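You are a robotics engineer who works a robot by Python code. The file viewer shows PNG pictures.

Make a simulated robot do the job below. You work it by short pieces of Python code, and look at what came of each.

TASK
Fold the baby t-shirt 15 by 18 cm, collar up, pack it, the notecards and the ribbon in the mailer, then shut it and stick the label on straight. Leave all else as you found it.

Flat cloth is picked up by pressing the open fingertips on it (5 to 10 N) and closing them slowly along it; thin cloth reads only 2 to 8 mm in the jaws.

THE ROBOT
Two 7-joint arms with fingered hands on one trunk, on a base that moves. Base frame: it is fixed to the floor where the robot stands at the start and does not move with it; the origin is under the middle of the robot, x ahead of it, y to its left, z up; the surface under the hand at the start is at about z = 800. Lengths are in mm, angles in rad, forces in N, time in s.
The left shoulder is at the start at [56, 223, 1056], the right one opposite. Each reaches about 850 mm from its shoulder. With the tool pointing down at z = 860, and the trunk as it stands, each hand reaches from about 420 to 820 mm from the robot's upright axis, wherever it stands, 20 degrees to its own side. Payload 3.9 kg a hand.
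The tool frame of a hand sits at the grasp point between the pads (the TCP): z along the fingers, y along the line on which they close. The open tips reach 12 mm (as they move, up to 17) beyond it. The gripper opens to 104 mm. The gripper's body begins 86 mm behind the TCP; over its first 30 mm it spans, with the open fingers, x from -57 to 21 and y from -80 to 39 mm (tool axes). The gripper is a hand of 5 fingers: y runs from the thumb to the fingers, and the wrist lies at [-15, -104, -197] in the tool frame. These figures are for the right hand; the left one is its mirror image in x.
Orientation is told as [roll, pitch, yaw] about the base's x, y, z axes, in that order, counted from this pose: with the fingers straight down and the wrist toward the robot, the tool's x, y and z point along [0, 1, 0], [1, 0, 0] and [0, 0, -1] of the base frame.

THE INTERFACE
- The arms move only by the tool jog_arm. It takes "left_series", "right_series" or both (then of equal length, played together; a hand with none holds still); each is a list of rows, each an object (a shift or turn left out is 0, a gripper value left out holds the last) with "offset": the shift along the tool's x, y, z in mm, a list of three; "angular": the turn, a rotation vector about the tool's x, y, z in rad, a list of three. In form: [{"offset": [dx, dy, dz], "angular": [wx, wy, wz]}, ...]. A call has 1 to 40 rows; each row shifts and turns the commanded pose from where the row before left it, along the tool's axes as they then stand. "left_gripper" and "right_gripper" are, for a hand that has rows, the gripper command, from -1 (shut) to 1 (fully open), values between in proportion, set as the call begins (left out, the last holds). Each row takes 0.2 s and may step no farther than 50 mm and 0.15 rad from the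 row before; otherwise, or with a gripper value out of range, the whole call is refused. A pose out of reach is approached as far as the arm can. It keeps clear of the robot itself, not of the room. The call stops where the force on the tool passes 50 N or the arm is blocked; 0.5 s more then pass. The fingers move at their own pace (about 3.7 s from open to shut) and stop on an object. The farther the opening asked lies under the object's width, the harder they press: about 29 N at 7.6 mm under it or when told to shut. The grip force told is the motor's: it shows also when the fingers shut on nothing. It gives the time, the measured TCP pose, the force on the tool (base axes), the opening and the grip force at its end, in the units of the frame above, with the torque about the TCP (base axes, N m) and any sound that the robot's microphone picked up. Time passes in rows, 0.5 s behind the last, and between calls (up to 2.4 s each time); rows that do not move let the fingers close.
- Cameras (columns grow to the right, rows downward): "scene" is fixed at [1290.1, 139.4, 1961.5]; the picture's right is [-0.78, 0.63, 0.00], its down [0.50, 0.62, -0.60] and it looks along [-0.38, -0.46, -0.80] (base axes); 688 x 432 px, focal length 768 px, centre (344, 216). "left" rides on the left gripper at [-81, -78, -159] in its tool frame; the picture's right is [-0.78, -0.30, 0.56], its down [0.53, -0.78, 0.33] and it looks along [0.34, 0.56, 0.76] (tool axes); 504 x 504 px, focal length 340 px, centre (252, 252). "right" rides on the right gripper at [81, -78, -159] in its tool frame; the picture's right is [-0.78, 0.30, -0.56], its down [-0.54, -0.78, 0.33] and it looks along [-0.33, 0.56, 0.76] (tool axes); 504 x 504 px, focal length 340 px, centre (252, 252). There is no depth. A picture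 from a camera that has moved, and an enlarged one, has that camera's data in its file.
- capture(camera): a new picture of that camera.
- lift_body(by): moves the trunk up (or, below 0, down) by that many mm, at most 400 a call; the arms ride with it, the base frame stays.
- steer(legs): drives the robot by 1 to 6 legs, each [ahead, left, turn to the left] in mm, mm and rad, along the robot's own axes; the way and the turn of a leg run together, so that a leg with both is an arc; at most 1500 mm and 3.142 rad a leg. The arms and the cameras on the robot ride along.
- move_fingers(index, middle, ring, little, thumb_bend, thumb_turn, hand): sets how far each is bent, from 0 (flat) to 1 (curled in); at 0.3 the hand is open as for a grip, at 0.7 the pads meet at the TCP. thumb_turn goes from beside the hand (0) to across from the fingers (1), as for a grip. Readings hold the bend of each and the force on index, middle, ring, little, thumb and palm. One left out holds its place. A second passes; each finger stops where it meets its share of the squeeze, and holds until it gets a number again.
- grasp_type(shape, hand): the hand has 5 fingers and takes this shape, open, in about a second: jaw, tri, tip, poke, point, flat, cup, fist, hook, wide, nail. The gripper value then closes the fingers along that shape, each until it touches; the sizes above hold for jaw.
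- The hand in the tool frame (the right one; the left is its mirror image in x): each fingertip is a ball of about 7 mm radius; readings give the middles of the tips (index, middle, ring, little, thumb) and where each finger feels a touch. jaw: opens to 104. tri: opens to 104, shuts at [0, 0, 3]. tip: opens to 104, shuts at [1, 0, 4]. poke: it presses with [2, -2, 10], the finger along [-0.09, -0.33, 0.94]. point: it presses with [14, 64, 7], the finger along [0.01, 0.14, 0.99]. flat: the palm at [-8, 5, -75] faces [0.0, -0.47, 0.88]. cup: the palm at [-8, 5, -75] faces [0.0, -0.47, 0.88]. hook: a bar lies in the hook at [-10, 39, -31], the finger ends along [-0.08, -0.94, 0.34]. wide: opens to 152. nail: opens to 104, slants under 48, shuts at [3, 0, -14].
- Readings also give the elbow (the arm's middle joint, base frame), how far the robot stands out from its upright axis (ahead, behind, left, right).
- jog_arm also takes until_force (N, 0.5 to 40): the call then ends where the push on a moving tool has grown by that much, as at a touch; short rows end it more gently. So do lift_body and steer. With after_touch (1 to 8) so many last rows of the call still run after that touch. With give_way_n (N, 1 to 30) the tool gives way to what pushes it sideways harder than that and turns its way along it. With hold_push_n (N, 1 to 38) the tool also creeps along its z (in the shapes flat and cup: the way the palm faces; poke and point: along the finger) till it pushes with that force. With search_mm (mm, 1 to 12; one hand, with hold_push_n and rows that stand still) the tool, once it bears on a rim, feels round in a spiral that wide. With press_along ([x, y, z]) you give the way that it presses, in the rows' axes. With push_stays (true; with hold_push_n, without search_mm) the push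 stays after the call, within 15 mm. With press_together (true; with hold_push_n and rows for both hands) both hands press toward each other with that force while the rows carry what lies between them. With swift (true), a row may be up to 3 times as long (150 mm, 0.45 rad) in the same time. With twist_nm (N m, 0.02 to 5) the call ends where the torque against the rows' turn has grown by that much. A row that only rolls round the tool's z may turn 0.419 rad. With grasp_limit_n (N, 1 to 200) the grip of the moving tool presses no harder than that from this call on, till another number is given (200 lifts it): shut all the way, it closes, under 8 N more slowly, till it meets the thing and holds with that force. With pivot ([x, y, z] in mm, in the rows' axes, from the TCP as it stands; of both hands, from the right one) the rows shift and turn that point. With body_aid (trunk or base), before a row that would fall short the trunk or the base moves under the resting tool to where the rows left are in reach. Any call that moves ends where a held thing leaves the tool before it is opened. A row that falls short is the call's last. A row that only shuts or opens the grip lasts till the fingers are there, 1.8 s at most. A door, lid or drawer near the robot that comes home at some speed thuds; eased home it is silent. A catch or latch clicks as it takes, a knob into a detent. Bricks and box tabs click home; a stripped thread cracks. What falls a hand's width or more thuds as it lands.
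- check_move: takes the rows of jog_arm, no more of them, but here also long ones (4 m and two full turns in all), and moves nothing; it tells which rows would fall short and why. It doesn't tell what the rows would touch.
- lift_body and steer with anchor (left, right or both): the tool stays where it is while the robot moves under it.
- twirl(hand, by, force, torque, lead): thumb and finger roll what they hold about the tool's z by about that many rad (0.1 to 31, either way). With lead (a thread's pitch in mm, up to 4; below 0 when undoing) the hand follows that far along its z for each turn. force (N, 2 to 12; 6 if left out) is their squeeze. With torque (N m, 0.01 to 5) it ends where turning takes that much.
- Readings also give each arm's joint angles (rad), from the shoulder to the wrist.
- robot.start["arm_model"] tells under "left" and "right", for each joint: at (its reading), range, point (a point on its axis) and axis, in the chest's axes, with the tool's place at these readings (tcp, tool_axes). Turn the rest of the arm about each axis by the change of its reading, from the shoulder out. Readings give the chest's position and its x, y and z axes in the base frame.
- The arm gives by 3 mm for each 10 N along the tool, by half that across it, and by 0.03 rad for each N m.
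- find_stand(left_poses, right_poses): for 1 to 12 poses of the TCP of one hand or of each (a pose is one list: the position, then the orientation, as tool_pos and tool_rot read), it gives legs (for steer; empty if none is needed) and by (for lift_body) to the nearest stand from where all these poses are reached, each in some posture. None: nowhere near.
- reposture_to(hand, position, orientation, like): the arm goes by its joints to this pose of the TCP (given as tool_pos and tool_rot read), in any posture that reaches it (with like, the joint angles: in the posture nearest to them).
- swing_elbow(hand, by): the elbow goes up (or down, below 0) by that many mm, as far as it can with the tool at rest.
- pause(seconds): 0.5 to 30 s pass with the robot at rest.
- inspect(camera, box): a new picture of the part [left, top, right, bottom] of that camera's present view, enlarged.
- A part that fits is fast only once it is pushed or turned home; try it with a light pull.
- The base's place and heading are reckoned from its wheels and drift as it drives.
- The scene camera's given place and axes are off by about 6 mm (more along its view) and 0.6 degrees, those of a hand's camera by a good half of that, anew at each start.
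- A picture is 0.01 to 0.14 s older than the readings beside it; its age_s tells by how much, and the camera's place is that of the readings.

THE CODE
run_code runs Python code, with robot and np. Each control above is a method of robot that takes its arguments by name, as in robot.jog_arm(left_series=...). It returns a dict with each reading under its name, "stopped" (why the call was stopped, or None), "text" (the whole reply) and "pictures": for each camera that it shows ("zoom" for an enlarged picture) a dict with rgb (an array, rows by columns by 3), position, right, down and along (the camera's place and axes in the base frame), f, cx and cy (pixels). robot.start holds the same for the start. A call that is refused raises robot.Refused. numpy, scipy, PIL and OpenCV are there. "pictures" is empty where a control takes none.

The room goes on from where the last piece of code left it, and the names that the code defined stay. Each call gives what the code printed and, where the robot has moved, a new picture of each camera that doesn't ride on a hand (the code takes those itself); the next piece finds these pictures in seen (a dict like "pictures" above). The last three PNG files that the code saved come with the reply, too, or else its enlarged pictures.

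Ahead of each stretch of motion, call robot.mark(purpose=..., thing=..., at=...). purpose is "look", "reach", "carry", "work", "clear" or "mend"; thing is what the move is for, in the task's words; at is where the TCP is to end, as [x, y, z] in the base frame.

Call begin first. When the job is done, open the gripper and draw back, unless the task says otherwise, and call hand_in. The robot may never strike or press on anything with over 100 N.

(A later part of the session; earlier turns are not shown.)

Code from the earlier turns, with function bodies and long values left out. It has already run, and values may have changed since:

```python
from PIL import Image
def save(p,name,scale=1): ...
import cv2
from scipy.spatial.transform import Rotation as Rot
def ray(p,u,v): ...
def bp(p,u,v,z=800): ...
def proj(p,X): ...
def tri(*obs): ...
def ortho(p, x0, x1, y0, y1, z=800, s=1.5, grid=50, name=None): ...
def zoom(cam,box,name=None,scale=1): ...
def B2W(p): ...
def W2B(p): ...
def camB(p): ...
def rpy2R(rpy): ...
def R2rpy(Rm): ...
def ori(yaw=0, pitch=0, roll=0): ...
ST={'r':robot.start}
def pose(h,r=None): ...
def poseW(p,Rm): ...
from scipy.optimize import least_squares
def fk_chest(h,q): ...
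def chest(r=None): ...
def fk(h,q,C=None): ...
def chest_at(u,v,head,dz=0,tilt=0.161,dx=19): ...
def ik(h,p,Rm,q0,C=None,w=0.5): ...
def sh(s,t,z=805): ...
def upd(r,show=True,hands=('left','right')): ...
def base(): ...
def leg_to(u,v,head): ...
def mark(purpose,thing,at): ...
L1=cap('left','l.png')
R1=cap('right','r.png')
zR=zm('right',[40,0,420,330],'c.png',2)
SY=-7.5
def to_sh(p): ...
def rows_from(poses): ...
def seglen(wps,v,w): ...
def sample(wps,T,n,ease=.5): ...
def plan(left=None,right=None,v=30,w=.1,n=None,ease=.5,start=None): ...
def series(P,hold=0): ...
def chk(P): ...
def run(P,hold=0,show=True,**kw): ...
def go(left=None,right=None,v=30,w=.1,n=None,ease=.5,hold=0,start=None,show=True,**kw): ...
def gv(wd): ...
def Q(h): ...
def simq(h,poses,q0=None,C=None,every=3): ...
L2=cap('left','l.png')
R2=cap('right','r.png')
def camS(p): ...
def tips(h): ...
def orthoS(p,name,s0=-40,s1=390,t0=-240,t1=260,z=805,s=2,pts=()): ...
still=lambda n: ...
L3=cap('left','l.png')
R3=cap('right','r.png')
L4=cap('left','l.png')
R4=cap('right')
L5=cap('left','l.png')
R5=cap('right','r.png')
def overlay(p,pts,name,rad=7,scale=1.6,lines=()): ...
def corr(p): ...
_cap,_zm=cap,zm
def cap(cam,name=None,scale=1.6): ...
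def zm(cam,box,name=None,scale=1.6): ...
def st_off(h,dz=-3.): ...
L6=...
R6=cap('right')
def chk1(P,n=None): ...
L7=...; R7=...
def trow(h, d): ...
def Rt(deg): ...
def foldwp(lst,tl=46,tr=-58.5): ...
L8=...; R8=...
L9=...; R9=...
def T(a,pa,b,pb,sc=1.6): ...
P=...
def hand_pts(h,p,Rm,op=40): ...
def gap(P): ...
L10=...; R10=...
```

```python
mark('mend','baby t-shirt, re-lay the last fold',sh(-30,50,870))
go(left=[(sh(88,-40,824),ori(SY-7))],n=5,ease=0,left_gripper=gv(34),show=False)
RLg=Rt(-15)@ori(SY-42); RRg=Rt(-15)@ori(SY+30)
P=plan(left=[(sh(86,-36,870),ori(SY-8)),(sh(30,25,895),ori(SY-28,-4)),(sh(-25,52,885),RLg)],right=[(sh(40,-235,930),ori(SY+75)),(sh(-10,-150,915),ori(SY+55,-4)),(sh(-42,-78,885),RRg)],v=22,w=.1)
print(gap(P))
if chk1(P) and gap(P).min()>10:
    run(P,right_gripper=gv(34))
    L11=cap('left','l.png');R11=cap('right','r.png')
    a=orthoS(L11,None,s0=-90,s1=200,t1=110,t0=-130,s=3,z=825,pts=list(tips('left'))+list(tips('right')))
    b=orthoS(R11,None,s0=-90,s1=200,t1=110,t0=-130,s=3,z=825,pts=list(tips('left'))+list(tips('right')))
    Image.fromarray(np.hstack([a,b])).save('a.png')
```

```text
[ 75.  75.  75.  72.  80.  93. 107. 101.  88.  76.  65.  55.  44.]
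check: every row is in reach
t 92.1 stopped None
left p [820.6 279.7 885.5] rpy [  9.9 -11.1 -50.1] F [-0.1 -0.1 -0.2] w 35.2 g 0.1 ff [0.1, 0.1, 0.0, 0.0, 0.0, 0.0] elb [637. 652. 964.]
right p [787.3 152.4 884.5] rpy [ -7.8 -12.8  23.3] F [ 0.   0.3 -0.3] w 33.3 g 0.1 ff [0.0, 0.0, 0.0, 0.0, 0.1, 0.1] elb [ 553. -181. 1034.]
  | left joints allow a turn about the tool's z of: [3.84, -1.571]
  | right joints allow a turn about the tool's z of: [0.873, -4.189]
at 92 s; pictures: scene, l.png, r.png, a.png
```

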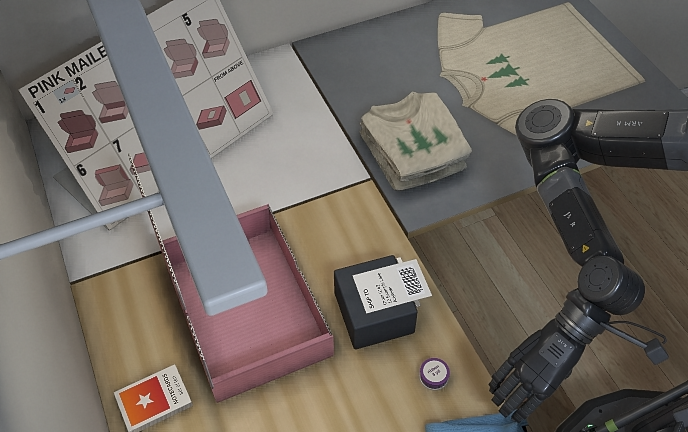

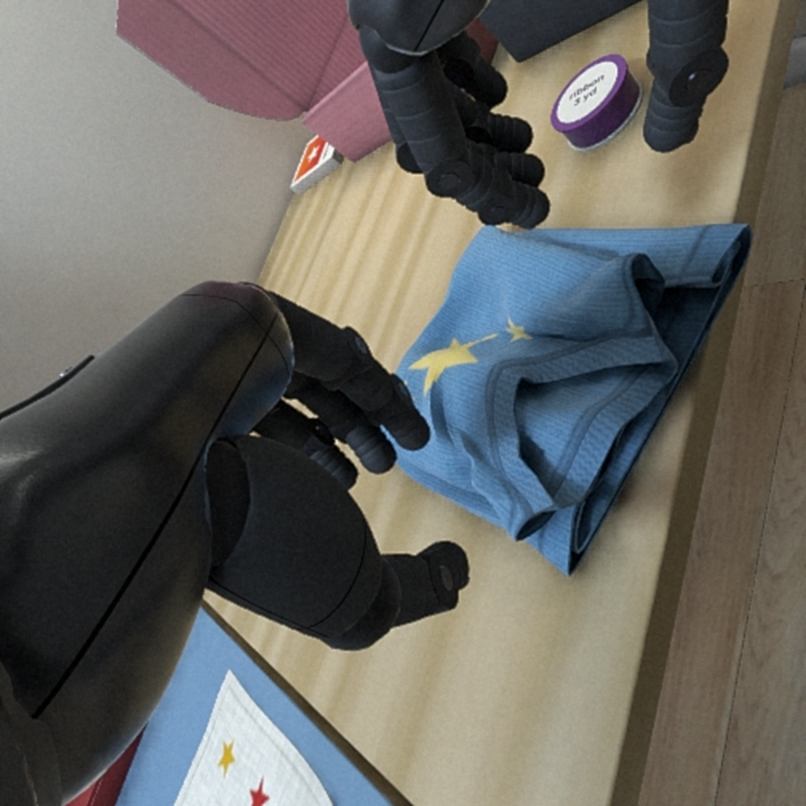

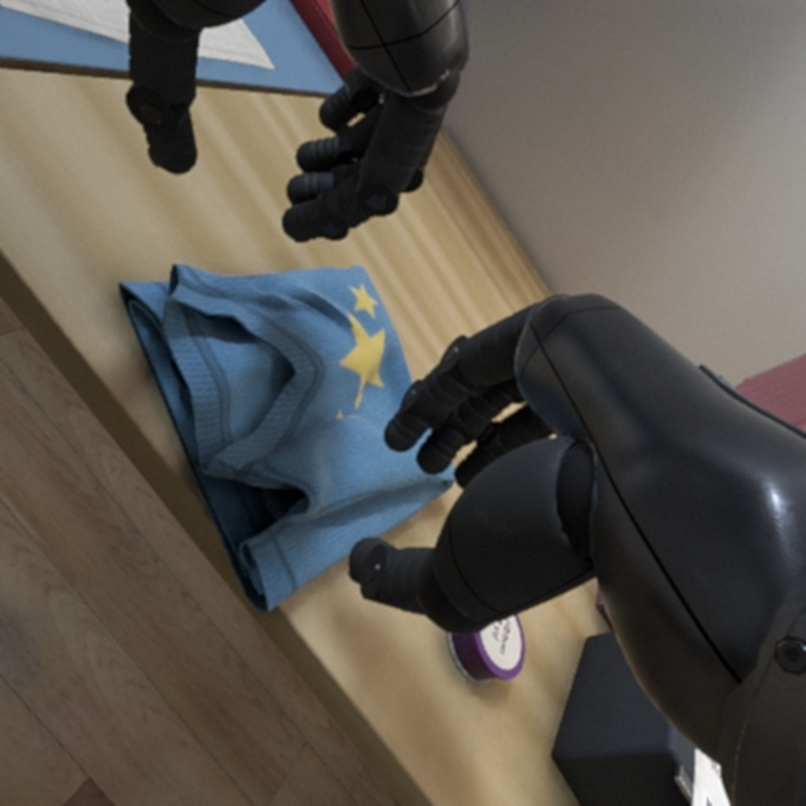

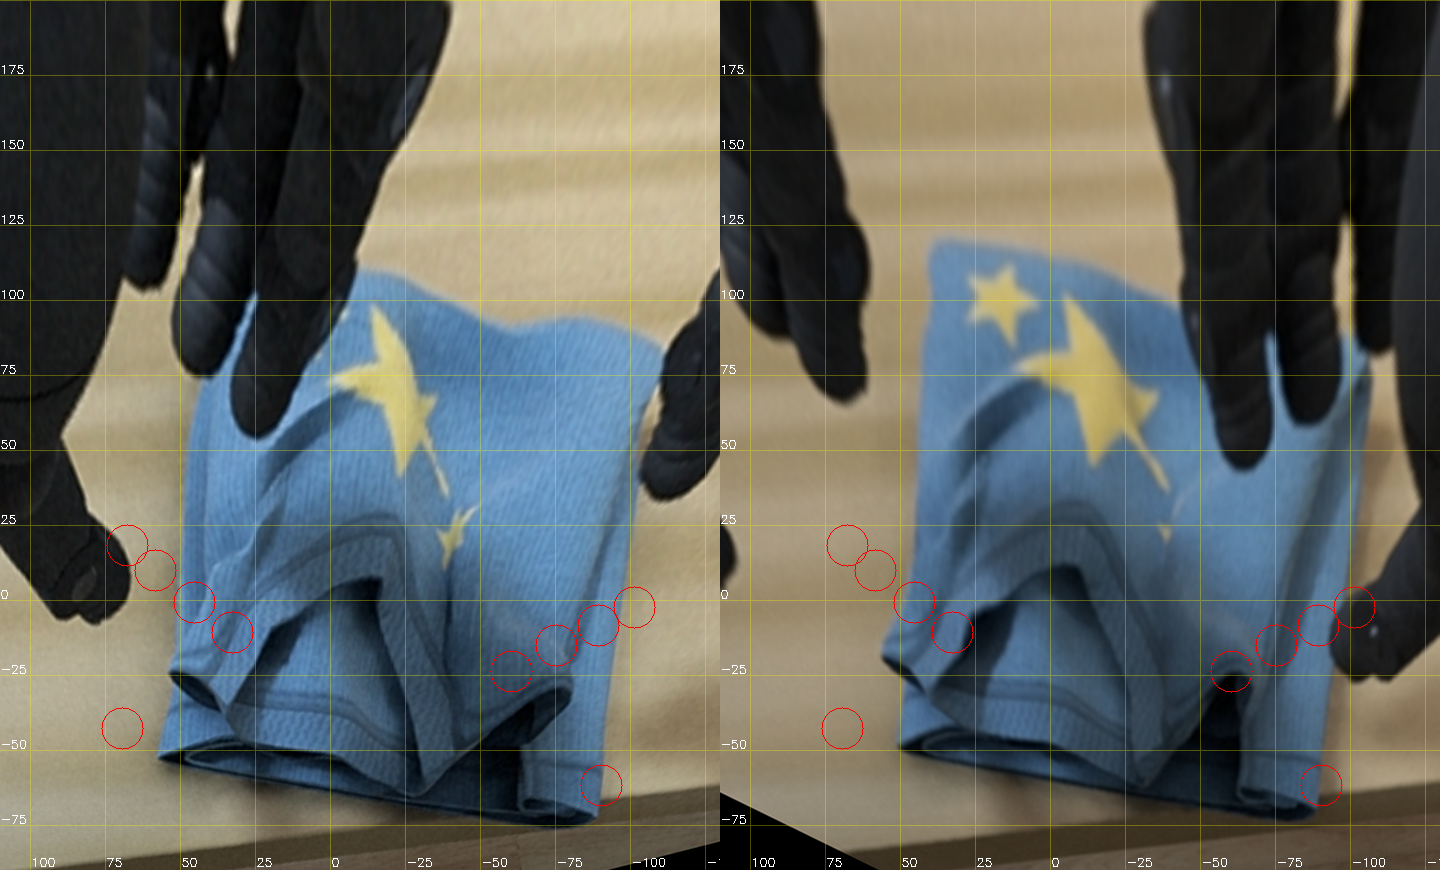

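```python
zl=zm('left',[290,130,490,370],'l.png',2); zr=zm('right',[50,150,250,390],'r.png',2)
```

```text
at 92 s; pictures: l.png, r.png
```

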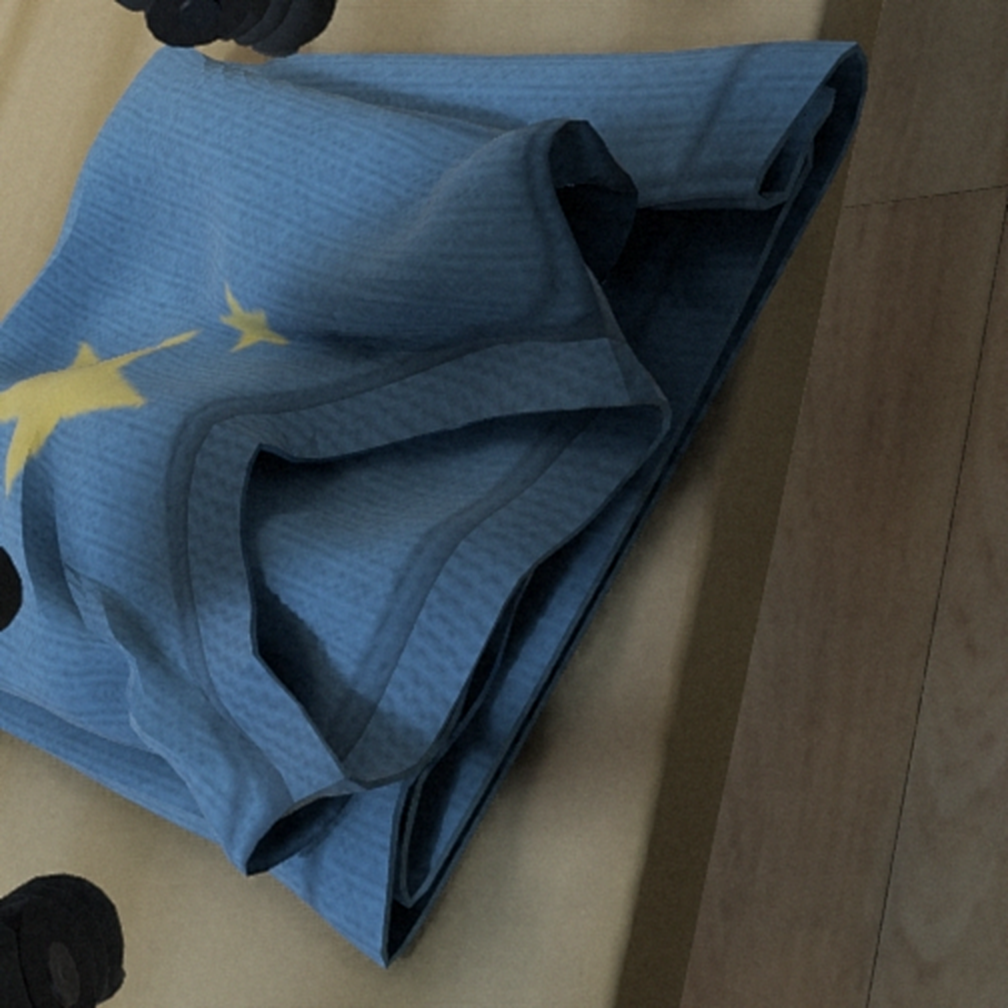

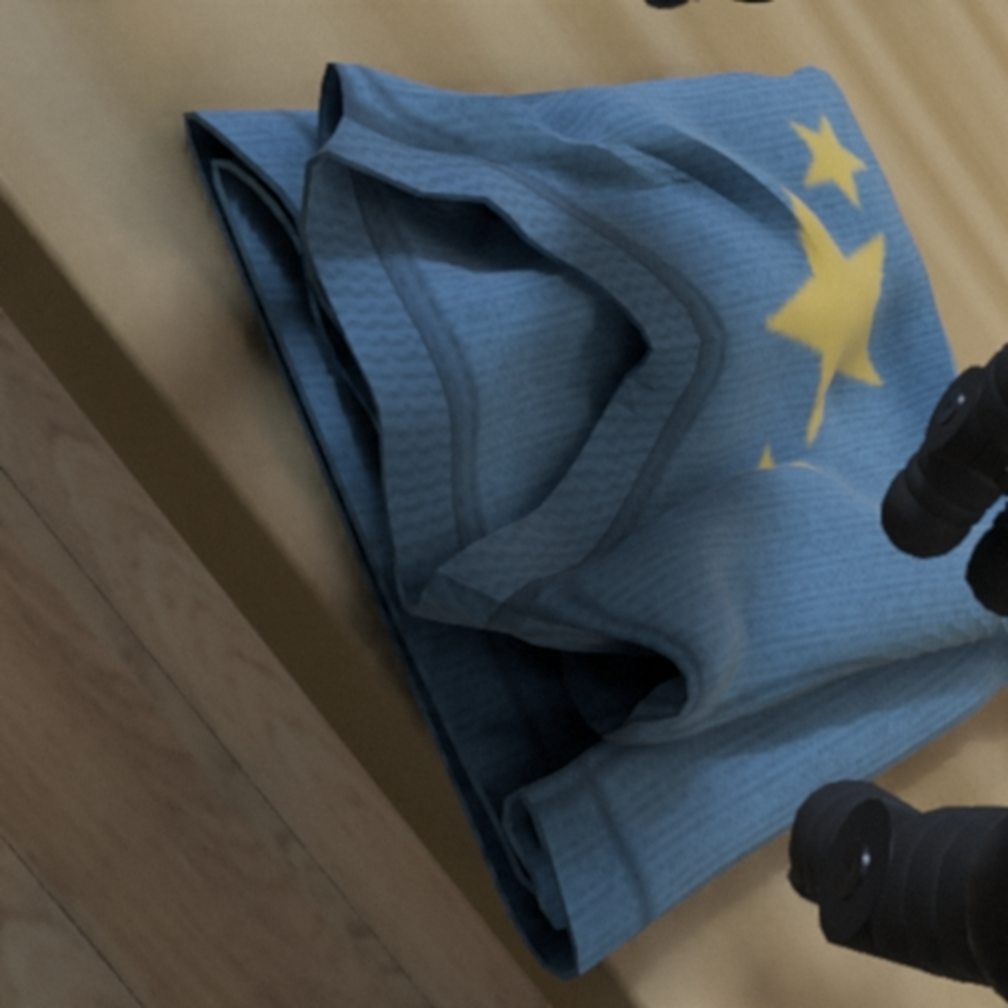

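```python
for nm,pa,pb in [('L shoulder corner',(248,873),(333,65)),('L collar tip',(345,786),(323,150)),('hem L',(387,966),(188,115)),('neck V',(258,447),(650,350)),('R collar tip',(668,410),(410,605)),('R tube top',(568,121),(690,690)),('R tube low',(637,190),(680,712)),('hem R',(860,46),(572,972)),('R flap edge',(762,195),(508,800))]:
    X,res=T(zl,pa,zr,pb,2); print(nm,to_sh(X).round(1),round(X[2],1),np.round(res,1))
```

```text
L shoulder corner [-26.  53.] 829.8 [1.8 1.8]
L collar tip [-42.1  35.7] 836.0 [1.5 1.5]
hem L [-41.4  57.7] 811.1 [2.1 2.1]
neck V [ -5.4 -12.5] 839.1 [0.6 0.6]
R collar tip [-62.9 -31.1] 825.0 [1.3 1.3]
R tube top [-50.5 -62.5] 852.3 [1.1 1.1]
R tube low [-48.1 -63.8] 837.2 [6.7 6.7]
hem R [-73.5 -86.8] 827.9 [1.1 1.1]
R flap edge [-68.9 -62.1] 830.1 [0.8 0.8]
at 92 s; pictures: none, as the robot has not moved
```

```python
def uncorr(p):
    q=dict(p); q['position']=p['position']+2.4*p['right']-1.5*p['down']; return q
V={'L1':L1,'R1':R1,'zR':zR,'L2':L2,'R2':R2,'L3':L3,'R3':R3,'L4':L4,'R4':R4,'L5':L5,'R5':R5}
for k,p in dict(L6=L6,R6=R6,L7=L7,R7=R7,L8=L8,R8=R8,L9=L9,R9=R9,L10=L10,R10=R10,L11=L11,R11=R11,zl11=zl,zr11=zr).items(): V[k]=uncorr(p)
side={k:('left' if k[0]=='L' or k.startswith('zl') else 'right') for k in V}
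stand={k:(2 if any(k.endswith(str(i)) for i in (8,9,10,11)) else 1) for k in V}
from scipy import ndimage as ndi
OBS=[]  # (view, name, u, v)
found=[]
for k,p in V.items():
    im=np.asarray(p['rgb']).astype(np.uint8); hsv=cv2.cvtColor(im,cv2.COLOR_RGB2HSV).astype(int)
    H,Sx,Vx=hsv[...,0],hsv[...,1],hsv[...,2]
    for col,m in(('r',((H<8)|(H>170))&(Sx>90)),('y',(H>15)&(H<32)&(Sx>100))):
        lab,n=ndi.label(m)
        for i in range(1,n+1):
            mm=lab==i; a=mm.sum()
            if a<15 or a>700: continue
            ring=ndi.binary_dilation(mm,iterations=4)&~ndi.binary_dilation(mm,iterations=2)
            if (Sx[ring]<45).mean()<.97 or Vx[ring].min()<90: continue
            ys,xs=np.nonzero(mm)
            if xs.min()<2 or ys.min()<2 or xs.max()>501 or ys.max()>501: continue
            u,v=xs.mean()+.5,ys.mean()+.5
            X=bp(p,u,v,802)
            if 420<X[1]<760 and 820<X[0]<1130: found.append((k,col,u,v,X))
cl=[]
for f in found:
    for c in cl:
        if c[0][1]==f[1] and np.linalg.norm(np.mean([g[4] for g in c],0)-f[4])<25: c.append(f);break
    else: cl.append([f])
for i,c in enumerate(cl):
    print(i,c[0][1],[(g[0],g[4][:2].round(0).tolist()) for g in c])
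```

```text
0 r [('L1', [1037.0, 508.0]), ('R4', [1038.0, 516.0])]
1 r [('L1', [1042.0, 605.0]), ('R2', [1044.0, 617.0])]
2 y [('L1', [1030.0, 458.0]), ('R4', [1029.0, 466.0])]
3 y [('L1', [1044.0, 556.0])]
4 r [('R2', [898.0, 679.0])]
5 r [('R2', [894.0, 579.0]), ('R4', [893.0, 577.0])]
6 r [('R2', [945.0, 623.0]), ('R4', [944.0, 620.0])]
7 r [('R2', [996.0, 667.0])]
8 r [('R2', [995.0, 566.0]), ('R4', [994.0, 563.0]), ('L9', [990.0, 557.0])]
9 r [('R2', [940.0, 521.0]), ('R4', [940.0, 518.0]), ('L9', [936.0, 512.0])]
10 y [('R2', [848.0, 682.0])]
11 y [('R2', [948.0, 673.0])]
12 y [('R2', [1046.0, 666.0])]
13 r [('R4', [979.0, 465.0])]
14 y [('L9', [985.0, 508.0])]
15 y [('L9', [926.0, 462.0]), ('R10', [932.0, 470.0])]
16 r [('R10', [882.0, 479.0])]
at 92 s; pictures: none, as the robot has not moved
```

```python
zA=zm('left',[290,30,460,170]); zB=zm('right',[70,40,240,180]); zC=zm('left',[190,240,330,380]); zD=zm('right',[190,240,330,380])
a=overlay(zA,tips('right'),None,scale=1.4);b=overlay(zB,tips('left'),None,scale=1.4)
Image.fromarray(np.hstack([a,b])).save('a.png')
a=overlay(zC,tips('left'),None,scale=1.4);b=overlay(zD,tips('right'),None,scale=1.4)
Image.fromarray(np.hstack([a,b])).save('b.png')
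print(a.shape)
for z_,h in((zA,'right'),(zB,'left'),(zC,'left'),(zD,'right')): print((proj(z_,tips(h))*1.4).round(0).tolist())
```

```text
(706, 706, 3)
[[163.0, 500.0], [152.0, 417.0], [122.0, 317.0], [65.0, 197.0], [509.0, 293.0]]
[[475.0, 484.0], [489.0, 395.0], [512.0, 302.0], [566.0, 198.0], [152.0, 295.0]]
[[342.0, 171.0], [230.0, 239.0], [106.0, 301.0], [-44.0, 322.0], [436.0, 575.0]]
[[310.0, 174.0], [413.0, 249.0], [539.0, 301.0], [700.0, 324.0], [227.0, 584.0]]
at 92 s; pictures: a.png, b.png
```

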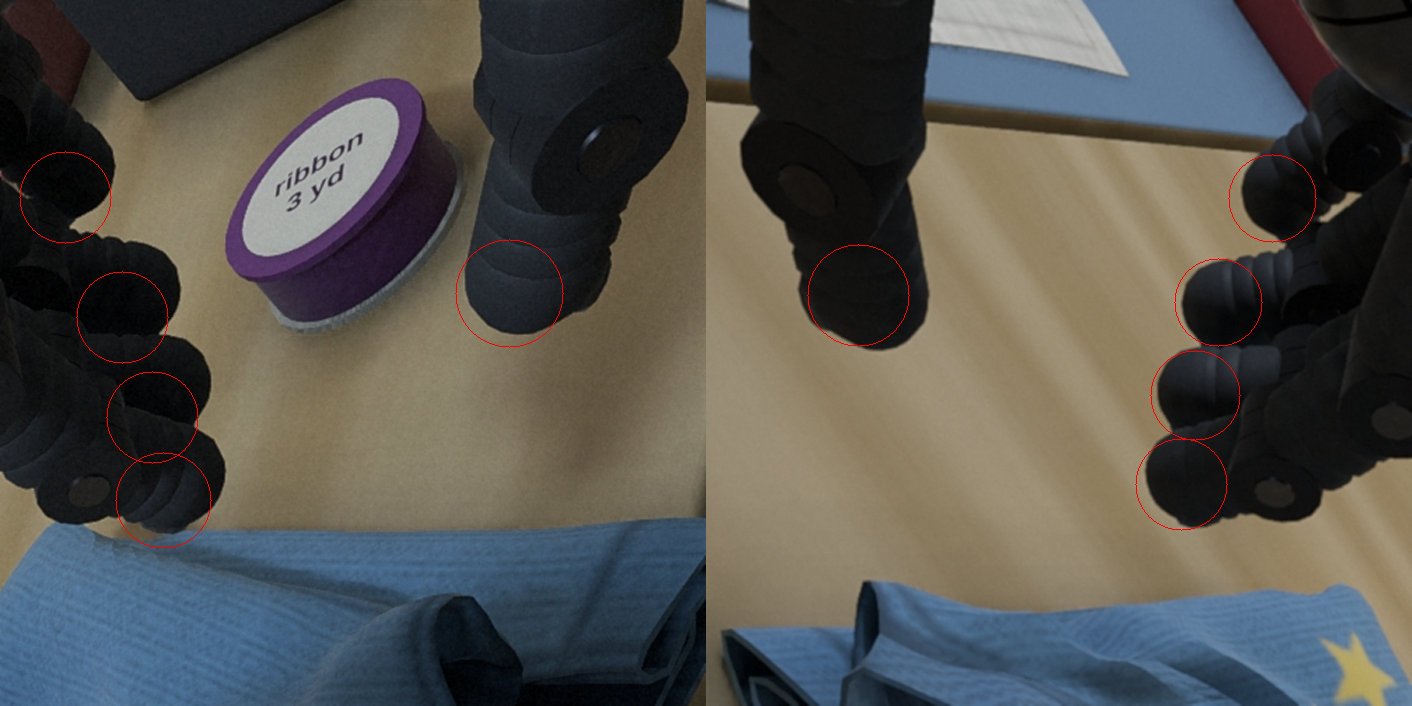

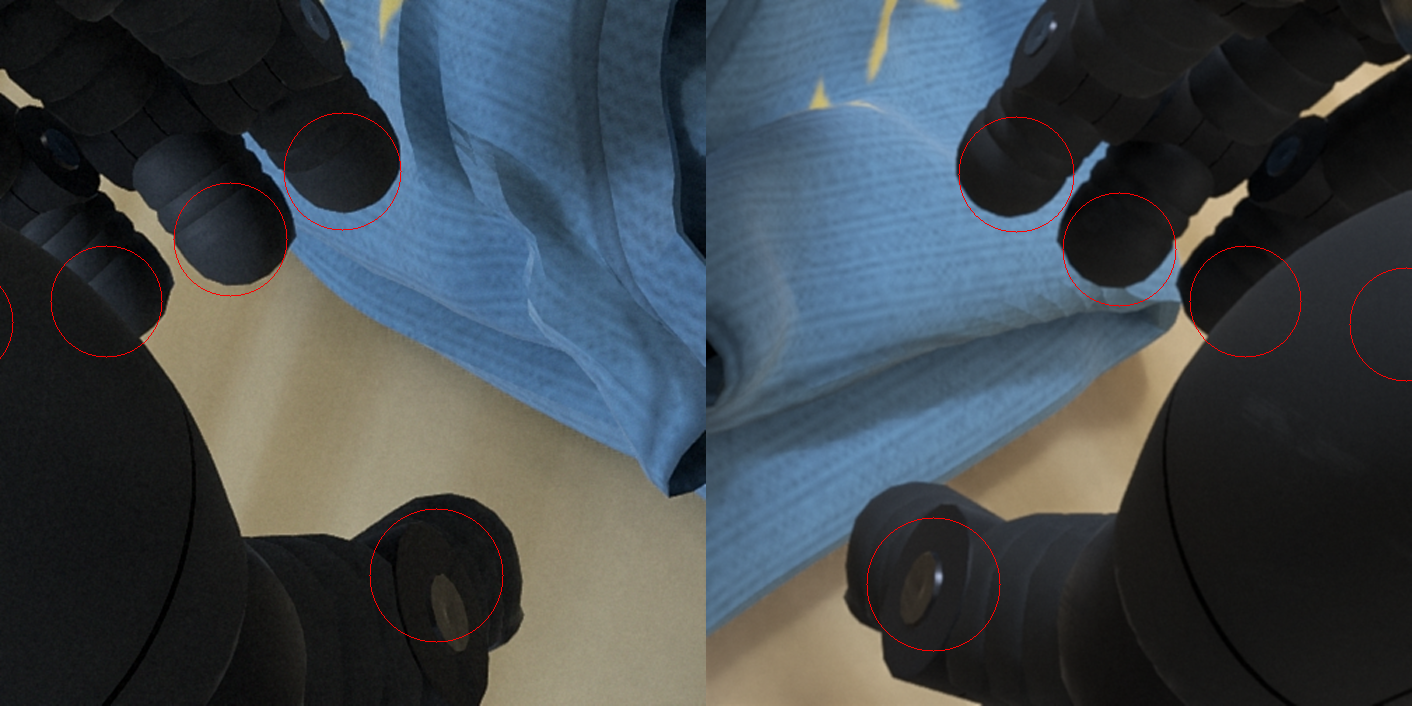

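```python
for k,p,h in(('zA',zA,'left'),('zB',zB,'right'),('zC',zC,'left'),('zD',zD,'right')): V[k]=uncorr(p); side[k]=h; stand[k]=2
TIPOBS=[]
for k,h,lst in(('zA','right',[(179,478),(166,385),(135,288),(70,174)]),('zB','left',[(485,480),(496,388),(519,300),(577,190)]),('zC','left',[(343,155),(233,229),(115,290)]),('zD','right',[(309,160),(410,232),(528,288)])):
    for i,(u,v) in enumerate(lst): TIPOBS.append((k,tips(h)[i].copy(),pose(h)[1].copy(),u/1.4,v/1.4))
FE={}
for i,c in enumerate(cl):
    if len(c)>1: FE['star%d'%i]=dict(obs=[(g[0],g[2],g[3]) for g in c],z=(803,2))
def addf(n,obs,z=None): FE[n]=dict(obs=[(k,u/s,v/s) for k,u,v,s in obs],z=z)
addf('B',[('L2',226,118,1.6),('L11',353,162,1.6),('L3',8,340,1.6)],(801,.7))
addf('C',[('L4',386,146,1.6),('L3',151,27,1.6)],(801,.7))
addf('N1',[('zR',66,718,2),('R9',560,740,1.6),('R10',225,617,1.6),('L5',262,141,1.6)])
addf('N2',[('zR',238,814,2),('L5',236,66,1.6)])
addf('F1',[('zR',214,521,2),('R10',464,671,1.6),('L5',116,286,1.6)])
addf('F2',[('zR',355,615,2),('L5',111,205,1.6)])
addf('hemL',[('zl11',387,966,2),('zr11',188,115,2)],(807,4))
addf('Lsh',[('zl11',248,873,2),('zr11',333,65,2)])
addf('neckV',[('zl11',258,447,2),('zr11',650,350,2)])
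addf('Lct',[('zl11',345,786,2),('zr11',323,150,2)])
addf('Rfl',[('zl11',762,195,2),('zr11',508,800,2)])
addf('rib',[('R10',303,437,1.6),('L11',593,91,1.6),('R11',505,645,1.6),('L6',379,359,1.6)])
addf('benchFL',[('R2',160,302,1.6),('R3',182,298,1.6),('R6',0,0,1.6)][:2],(801,.7))
def fix(p,x):
    A=np.stack([p['right'],p['down'],p['along']],1); An=A@Rot.from_rotvec(x[3:6]).as_matrix()
    q=dict(p); q['position']=p['position']+A@x[:3]; q['right'],q['down'],q['along']=An.T; return q
names=list(FE)
X0=np.array([tri(*[(V[k],u,v) for k,u,v in FE[n]['obs']])[0] if FE[n]['z'] is None else bp(V[FE[n]['obs'][0][0]],*FE[n]['obs'][0][1:],FE[n]['z'][0]) for n in names])
def resid(x,verbose=False):
    cx={'left':x[:6],'right':x[6:12]}; off=np.r_[x[12:14],0]; to=np.r_[0,x[14:16]]; Pn=x[16:].reshape(-1,3)
    cam={}
    for k,p in V.items():
        q=fix(p,cx[side[k]]); 
        if stand[k]==2: q['position']=q['position']+off
        cam[k]=q
    out=[]
    def e(k,X,u,v,sig):
        p=cam[k]; d=(X-p['position'])@p['along']; return (proj(p,X)-[u,v])*d/p['f']/sig(d)
    for k,X,Rm,u,v in TIPOBS:
        r_=e(k,X+off+Rm@to,u,v,lambda d:.7 if k in('zC','zD') else 1.2); out+=list(r_)
        if verbose: print(k,r_.round(1))
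    for n,X in zip(names,Pn):
        for k,u,v in FE[n]['obs']:
            r_=e(k,X,u,v,lambda d:.5+d*.003); out+=list(r_)
            if verbose and np.abs(r_).max()>1.2: print(n,k,r_.round(1))
        if FE[n]['z']: out.append((X[2]-FE[n]['z'][0])/FE[n]['z'][1])
    for h in cx: out+=list(cx[h][:3]/3)+list(cx[h][3:]/.006)
    out+=list(x[12:14]/1.5)+list(x[14:16]/1.)
    return np.array(out)
sol=least_squares(resid,np.r_[np.zeros(16),X0.ravel()],loss='soft_l1',x_scale='jac')
resid(sol.x,True); x=sol.x
print('L',x[:3],np.degrees(x[3:6]),'R',x[6:9],np.degrees(x[9:12]),'off',x[12:16])
for n,X in zip(names,x[16:].reshape(-1,3)): print(n,X.round(1),to_sh(X).round(1))
```

```text
zA [-0.4 -0.1]
zA [-0.3  1. ]
zA [-0.2  0.4]
zA [ 0.5 -0.7]
zB [-0.6 -0.3]
zB [-0.1  0.3]
zB [-0.1 -0.1]
zB [-0.7  0.9]
zC [1.  0.5]
zC [ 0.3 -0.3]
zC [-1.   0.2]
zD [-0.1 -0.3]
zD [-0.1  0.3]
zD [ 1.  -0.4]
rib R11 [-1.3 -1.7]
L [-2.85  1.83  3.44] [-0.3  -0.23  0.02] R [-2.19  3.35 -3.18] [ 0.14  0.12 -0.36] off [ 1.5   0.35  0.12 -0.77]
star0 [1036.4  513.9  802.7] [157.9 313.2]
star1 [1041.6  612.5  803.1] [150.1 411.6]
star2 [1028.8  464.4  802.5] [156.8 263.2]
star5 [891.  574.5 802.6] [  5.8 354.3]
star6 [941.9 618.4 802.6] [ 50.5 404.4]
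star8 [992.8 562.6 802.6] [108.3 355.7]
star9 [938.3 517.  802.4] [ 60.2 303.5]
star15 [928.8 466.8 802.9] [ 57.3 252.5]
B [1201.4  -74.1  801. ] [ 398.2 -248.3]
C [999.2 -76.5 801. ] [ 198.1 -277.1]
N1 [821.  -72.5 874. ] [  20.9 -296.3]
N2 [ 811.4 -147.7  874.6] [  21.1 -372.2]
F1 [931.9 -86.4 875.9] [ 132.6 -295.6]
F2 [ 924.1 -162.5  874.5] [ 134.8 -372. ]
hemL [811.1 288.2 805.9] [-36.1  60. ]
Lsh [826.4 281.6 824.7] [-20.   55.5]
neckV [841.2 211.7 832.1] [  3.8 -11.9]
Lct [808.1 266.1 830.6] [-36.1  37.7]
Rfl [771.3 167.3 818.9] [-59.7 -65. ]
rib [862.1  25.3 819.1] [  48.8 -194. ]
benchFL [782.  406.1 800.9] [-80.3 173.1]
at 92 s; pictures: none, as the robot has not moved
```

```python
CAL={'left':x[:6].copy(),'right':x[6:12].copy()}
def cap(cam,name=None,scale=1.6):
    p=_cap(cam,name,scale); return p if cam=='scene' else fix(p,CAL[cam])
def zm(cam,box,name=None,scale=1.6):
    p=_zm(cam,box,name,scale); return p if cam=='scene' else fix(p,CAL[cam])
VV={k:fix(p,CAL[side[k]]) for k,p in V.items()}
zl,zr=VV['zl11'],VV['zr11']
for nm,pa,pb in [('L shoulder corner',(248,873),(333,65)),('L collar tip',(345,786),(323,150)),('hem L',(387,966),(188,115)),('neck V',(258,447),(650,350)),('R collar tip',(668,410),(410,605)),('R tube top',(568,121),(690,690)),('R tube top2',(553,150),(675,660)),('R tube low',(637,190),(635,722)),('hem R',(860,46),(572,972)),('R flap edge',(762,195),(508,800)),('R shoulder mid',(600,300),(545,635)),('L flap top',(400,790),(290,205))]:
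    X,res=T(zl,pa,zr,pb,2); print(nm,to_sh(X).round(1),round(X[2],1),np.round(res,1))
for h in('left','right'): print(h,[(to_sh(t).round(0).tolist(),round(t[2])) for t in tips(h)])
```

```text
L shoulder corner [-21.6  54.9] 824.9 [0.5 0.5]
L collar tip [-37.5  37.2] 830.6 [0.1 0.1]
hem L [-36.9  59.7] 805.0 [0.6 0.6]
neck V [  2.4 -12.4] 832.0 [0.2 0.2]
R collar tip [-56.2 -32.3] 815.5 [0. 0.]
R tube top [-42.  -65.6] 843.0 [0.3 0.3]
R tube top2 [-41.8 -60.5] 843.4 [0.2 0.2]
R tube low [-41.7 -65.8] 824.6 [2.5 2.5]
hem R [-65.  -92.4] 815.2 [0.1 0.1]
R flap edge [-61.3 -65.5] 819.1 [0.5 0.5]
R shoulder mid [-43.2 -46.9] 822.1 [0.3 0.3]
L flap top [-38.7  34.3] 818.9 [0.2 0.2]
left [([-11.0, 33.0], 885), ([-1.0, 45.0], 890), ([10.0, 58.0], 896), ([18.0, 68.0], 909), ([-43.0, 69.0], 878)]
right [([-24.0, -60.0], 885), ([-15.0, -76.0], 886), ([-8.0, -89.0], 894), ([-2.0, -102.0], 908), ([-62.0, -91.0], 877)]
at 92 s; pictures: none, as the robot has not moved
```

```python
PY=SY-7.0
RP=Rot.from_euler('z',np.radians(PY)).as_matrix()
def Rp(deg): return RP@Rot.from_euler('y',np.radians(deg)).as_matrix()@RP.T
RLg=Rp(-28)@ori(PY-37); RRg=Rp(-30)@ori(PY+37)
thL=sh(-32,49,821); thR=sh(-41,-63,829)
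op=28
def tcp_from_thumb(th,Rm,op): return th-Rm@np.array([0,-(op/2+8),3])
gL=tcp_from_thumb(thL,RLg,op); gR=tcp_from_thumb(thR,RRg,op)
print(to_sh(gL),gL[2],to_sh(gR),gR[2])
P=plan(left=[(gL-RLg[:,2]*16+[0,0,6]-RP[:,0]*4,RLg),(gL,RLg)],right=[(gR-RRg[:,2]*10-RP[:,0]*14+[0,0,2],RRg),(gR,RRg)],v=9,w=.06)
print(gap(P))
if chk1(P) and gap(P).min()>8:
    run(P,left_gripper=gv(op),right_gripper=gv(op))
    for h in('left','right'): print(h,[(to_sh(t).round(0).tolist(),round(t[2])) for t in tips(h)])
    L12=cap('left','l.png');R12=cap('right','r.png')
```

```text
[-19.61  34.14] 831.8974493205374 [-25.77 -51.53] 840.3830668218735
[43. 34. 23. 13.  6.  2.  0.  1.  2.]
check: every row is in reach
at 92 s; pictures: scene
```

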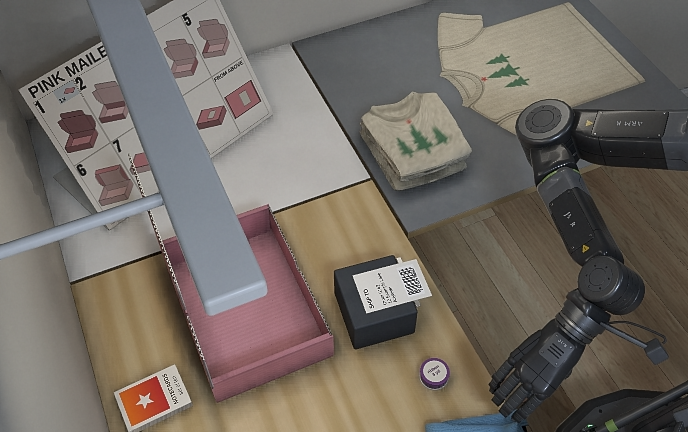

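```python
def Rr(deg): return RP@Rot.from_euler('x',np.radians(deg)).as_matrix()@RP.T
RL1=Rr(-8)@ori(PY-35); RR1=Rr(8)@ori(PY+35)
RLg=Rp(-24)@RL1; RRg=Rp(-26)@RR1
gL=tcp_from_thumb(thL,RLg,op); gR=tcp_from_thumb(thR,RRg,op)
print(to_sh(gL),gL[2],to_sh(gR),gR[2])
P=plan(left=[(gL-RLg[:,2]*16+[0,0,6]-RP[:,0]*4,RLg),(gL,RLg)],right=[(gR-RRg[:,2]*10-RP[:,0]*14+[0,0,2],RRg),(gR,RRg)],v=9,w=.06)
print(gap(P))
if chk1(P) and gap(P).min()>8:
    run(P,left_gripper=gv(op),right_gripper=gv(op))
    for h in('left','right'): print(h,[(to_sh(t).round(0).tolist(),round(t[2])) for t in tips(h)])
    L12=cap('left','l.png');R12=cap('right','r.png')
```

```text
[-19.04  35.24] 832.6482572661604 [-25.51 -52.73] 841.1486238667667
[43. 41. 35. 28. 24. 23. 20. 19. 20.]
check: every row is in reach
t 94.8 stopped None
left p [824.9 260.3 832.3] rpy [  8.2 -23.9 -53.2] F [-0.1 -0.   0. ] w 25.8 g 0.1 ff [0.0, 0.1, 0.0, 0.0, 0.0, 0.1] elb [586. 668. 932.]
right p [806.7 175.5 841.3] rpy [ -9.4 -25.7  24.7] F [-0.5  0.7 -0.6] w 28.8 g 0.1 ff [0.0, 0.0, 0.0, 0.0, 0.0, 0.1] elb [ 532. -168.  990.]
  | left joints allow a turn about the tool's z of: [4.712, -1.571]
  | right joints allow a turn about the tool's z of: [1.745, -1.222]
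left [([-8.0, 15.0], 836), ([4.0, 28.0], 838), ([13.0, 40.0], 844), ([21.0, 51.0], 858), ([-32.0, 48.0], 820)]
right [([-11.0, -37.0], 846), ([-3.0, -51.0], 849), ([3.0, -67.0], 855), ([8.0, -80.0], 869), ([-41.0, -62.0], 829)]
at 95 s; pictures: scene, l.png, r.png
```

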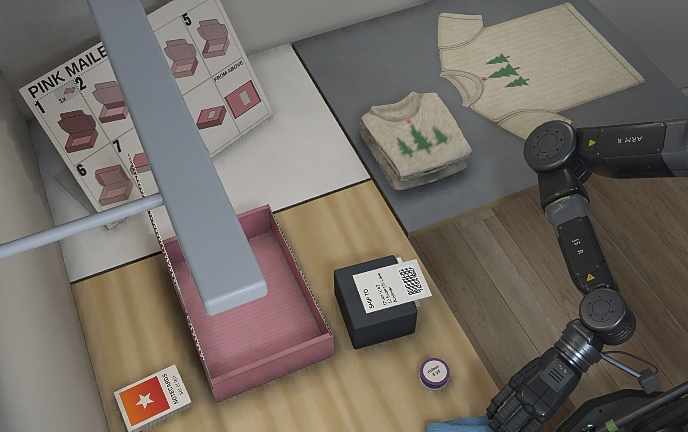

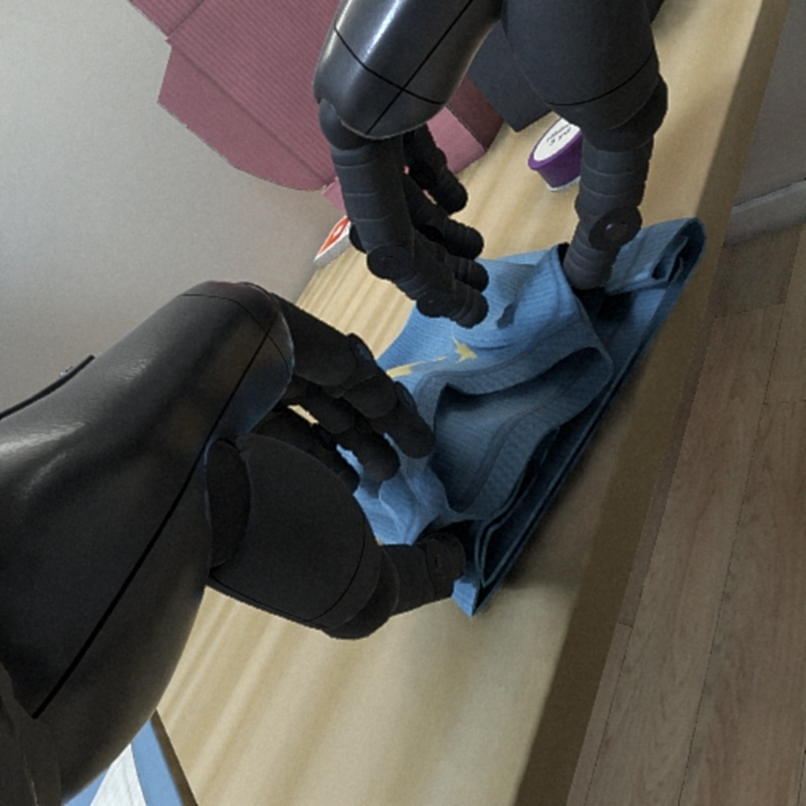

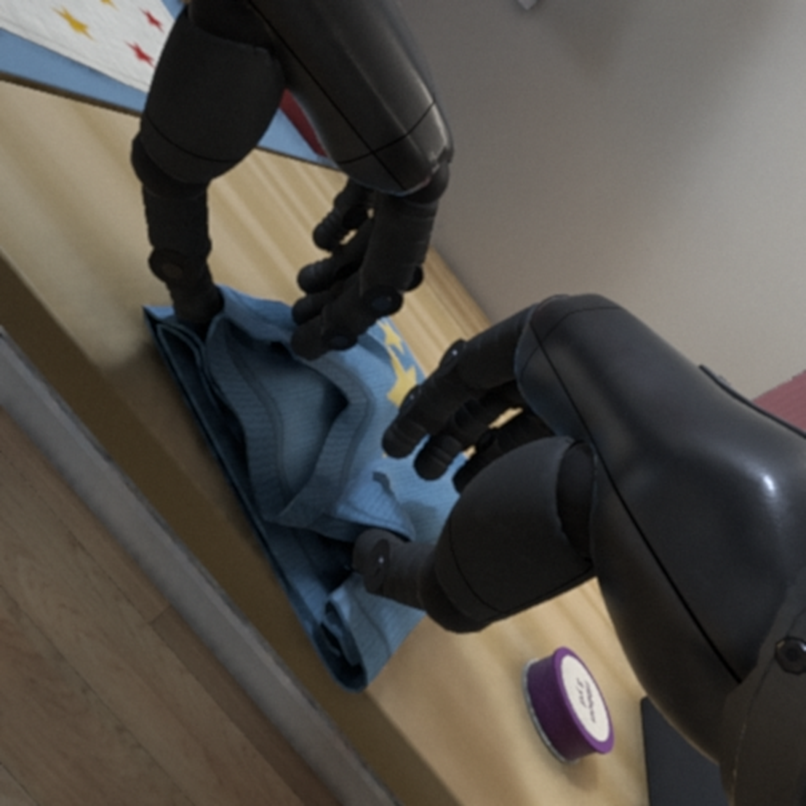

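```python
mark('mend','baby t-shirt, re-lay the last fold',sh(60,-25,920))
rowsL=[{'offset':[0,-1,1.5]}]*2+[{'offset':[0,-2.2,0]}]*3+still(2)
rowsR=[{'offset':[0,-.5,2.2]}]*2+[{'offset':[0,-2.2,0.5]}]*3+still(2)
r=upd(robot.jog_arm(left_series=rowsL,right_series=rowsR,left_gripper=-1,right_gripper=-1))
for h in('left','right'): print(h,ST['r'][h+'_fingertips'],to_sh(pose(h)[0]))
pL,pR=pose('left')[0],pose('right')[0]
ex,ey=RP[:,0],RP[:,1]
P=plan(left=[(pL+ex*4+[0,0,20],Rp(-22)@RL1),(pL+ex*22+ey*3+[0,0,52],Rp(-16)@RL1)],right=[(pR+ex*4-ey*2+[0,0,14],Rp(-23)@RR1),(pR+ex*22-ey*8+[0,0,44],Rp(-16)@RR1)],v=10,w=.06)
run(P)
L12=cap('left','l.png');R12=cap('right','r.png')
```

```text
t 96.7 stopped None
left p [821.3 265.9 825.8] rpy [  8.2 -23.9 -53.2] F [-0.6 -1.1  0.3] w 0.0 g 29.0 ff [0.0, 0.0, 0.0, 0.0, 0.0, 0.1] elb [581. 672. 931.]
right p [803.  172.5 832.9] rpy [ -9.4 -25.7  24.7] F [-0.4  0.5 -0.1] w 0.0 g 29.0 ff [0.0, 0.0, 0.0, 0.0, 0.0, 0.0] elb [ 526. -170.  986.]
  | left joints allow a turn about the tool's z of: [4.712, -1.571]
  | right joints allow a turn about the tool's z of: [1.745, -1.396]
left [[-6.9, 3.8, 4.9], [6.9, 3.2, 4.2], [28.2, -0.4, 0.0], [42.9, 2.4, -12.3], [-0.1, -5.4, 2.4]] [-23.06  39.22]
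right [[6.7, 4.7, 4.2], [-11.0, -0.1, 5.2], [-28.1, -0.1, 1.4], [-42.4, 1.0, -12.6], [0.9, -8.8, 4.0]] [-28.94 -55.77]
t 98.6 stopped None
left p [843.2 263.3 877.2] rpy [  3.1 -17.6 -51.3] F [ 0.2  0.3 -0.5] w 0.0 g 28.9 ff [0.0, 0.0, 0.0, 0.0, 0.1, 0.0] elb [632. 663. 969.]
right p [822.6 159.6 876.7] rpy [ -3.3 -17.5  22.1] F [-0.2  0.  -0.7] w 0.0 g 28.7 ff [0.0, 0.1, 0.0, 0.0, 0.0, 0.0] elb [ 552. -180. 1031.]
  | left joints allow a turn about the tool's z of: [3.665, -1.745]
  | right joints allow a turn about the tool's z of: [1.222, -0.873]
at 100 s; pictures: scene, l.png, r.png
```

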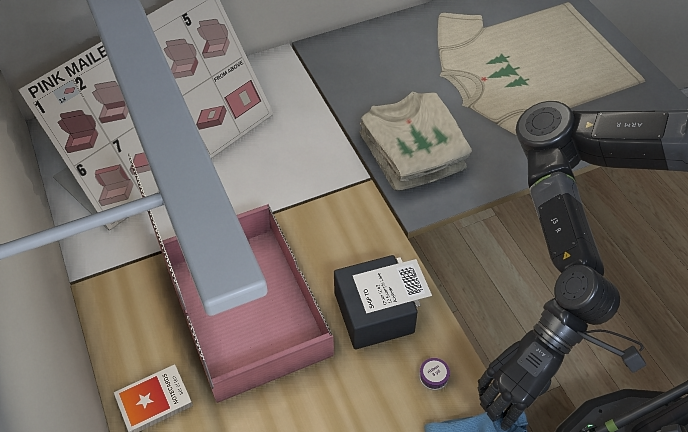

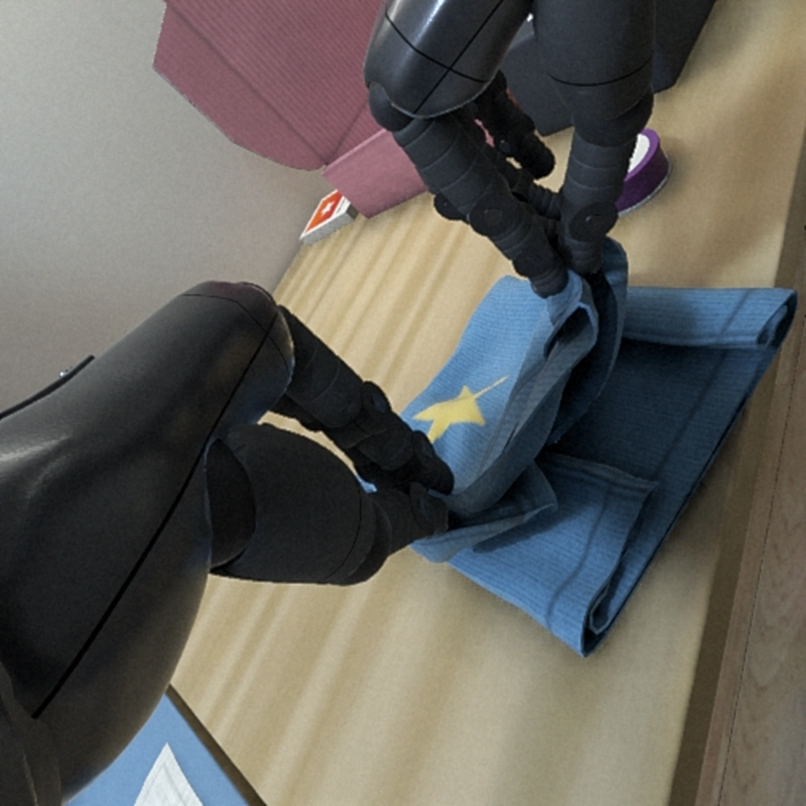

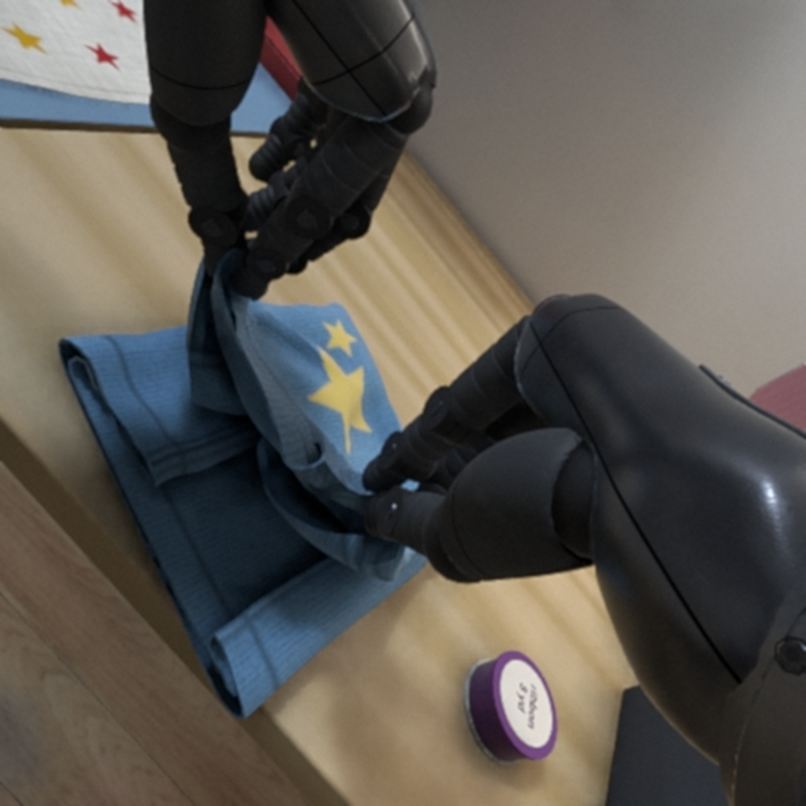

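```python
HC=sh(-51,-16,0)
def pk(a,b,z): return HC+RP[:,0]*a+RP[:,1]*b+np.array([0,0,z])
def to_pk(p): return (RP.T@(np.asarray(p)-HC))
print(to_pk(pose('left')[0]),to_pk(pose('right')[0]))
def relay(lst,bl=56,br=-58): return dict(left=[(pk(a+2,bl,z),Rp(t)@RL1) for a,z,t in lst],right=[(pk(a-2,br,z),Rp(t)@RR1) for a,z,t in lst])
P=plan(**relay([(115,924,-10),(175,934,-5),(215,920,-2)]),v=15,w=.06)
print(gap(P))
if chk1(P):
    run(P)
    L13=cap('left','l.png');R13=cap('right','r.png')
```

```text
[ 42.88  61.17 877.2 ] [ 48.94 -44.33 876.7 ]
[36. 38. 39. 41. 42. 44. 45. 46. 45. 45. 45. 45. 45. 45.]
check: every row is in reach
t 106.5 stopped None
left p [1010.7  215.1  920.3] rpy [ -5.6  -6.4 -49.2] F [ 0.1 -0.4 -0.4] w 0.0 g 28.8 ff [0.0, 0.1, 0.0, 0.1, 0.0, 0.0] elb [ 729.  530. 1045.]
right p [978.1 104.1 920.2] rpy [ 5.7 -6.5 20.3] F [ 0.   1.  -0.9] w 0.0 g 29.4 ff [0.1, 0.0, 0.0, 0.0, 0.0, 0.0] elb [ 619. -142. 1093.]
  | left joints allow a turn about the tool's z of: [0.698, -1.92]
  | right joints allow a turn about the tool's z of: [2.269, -1.222]
at 108 s; pictures: scene, l.png, r.png
```

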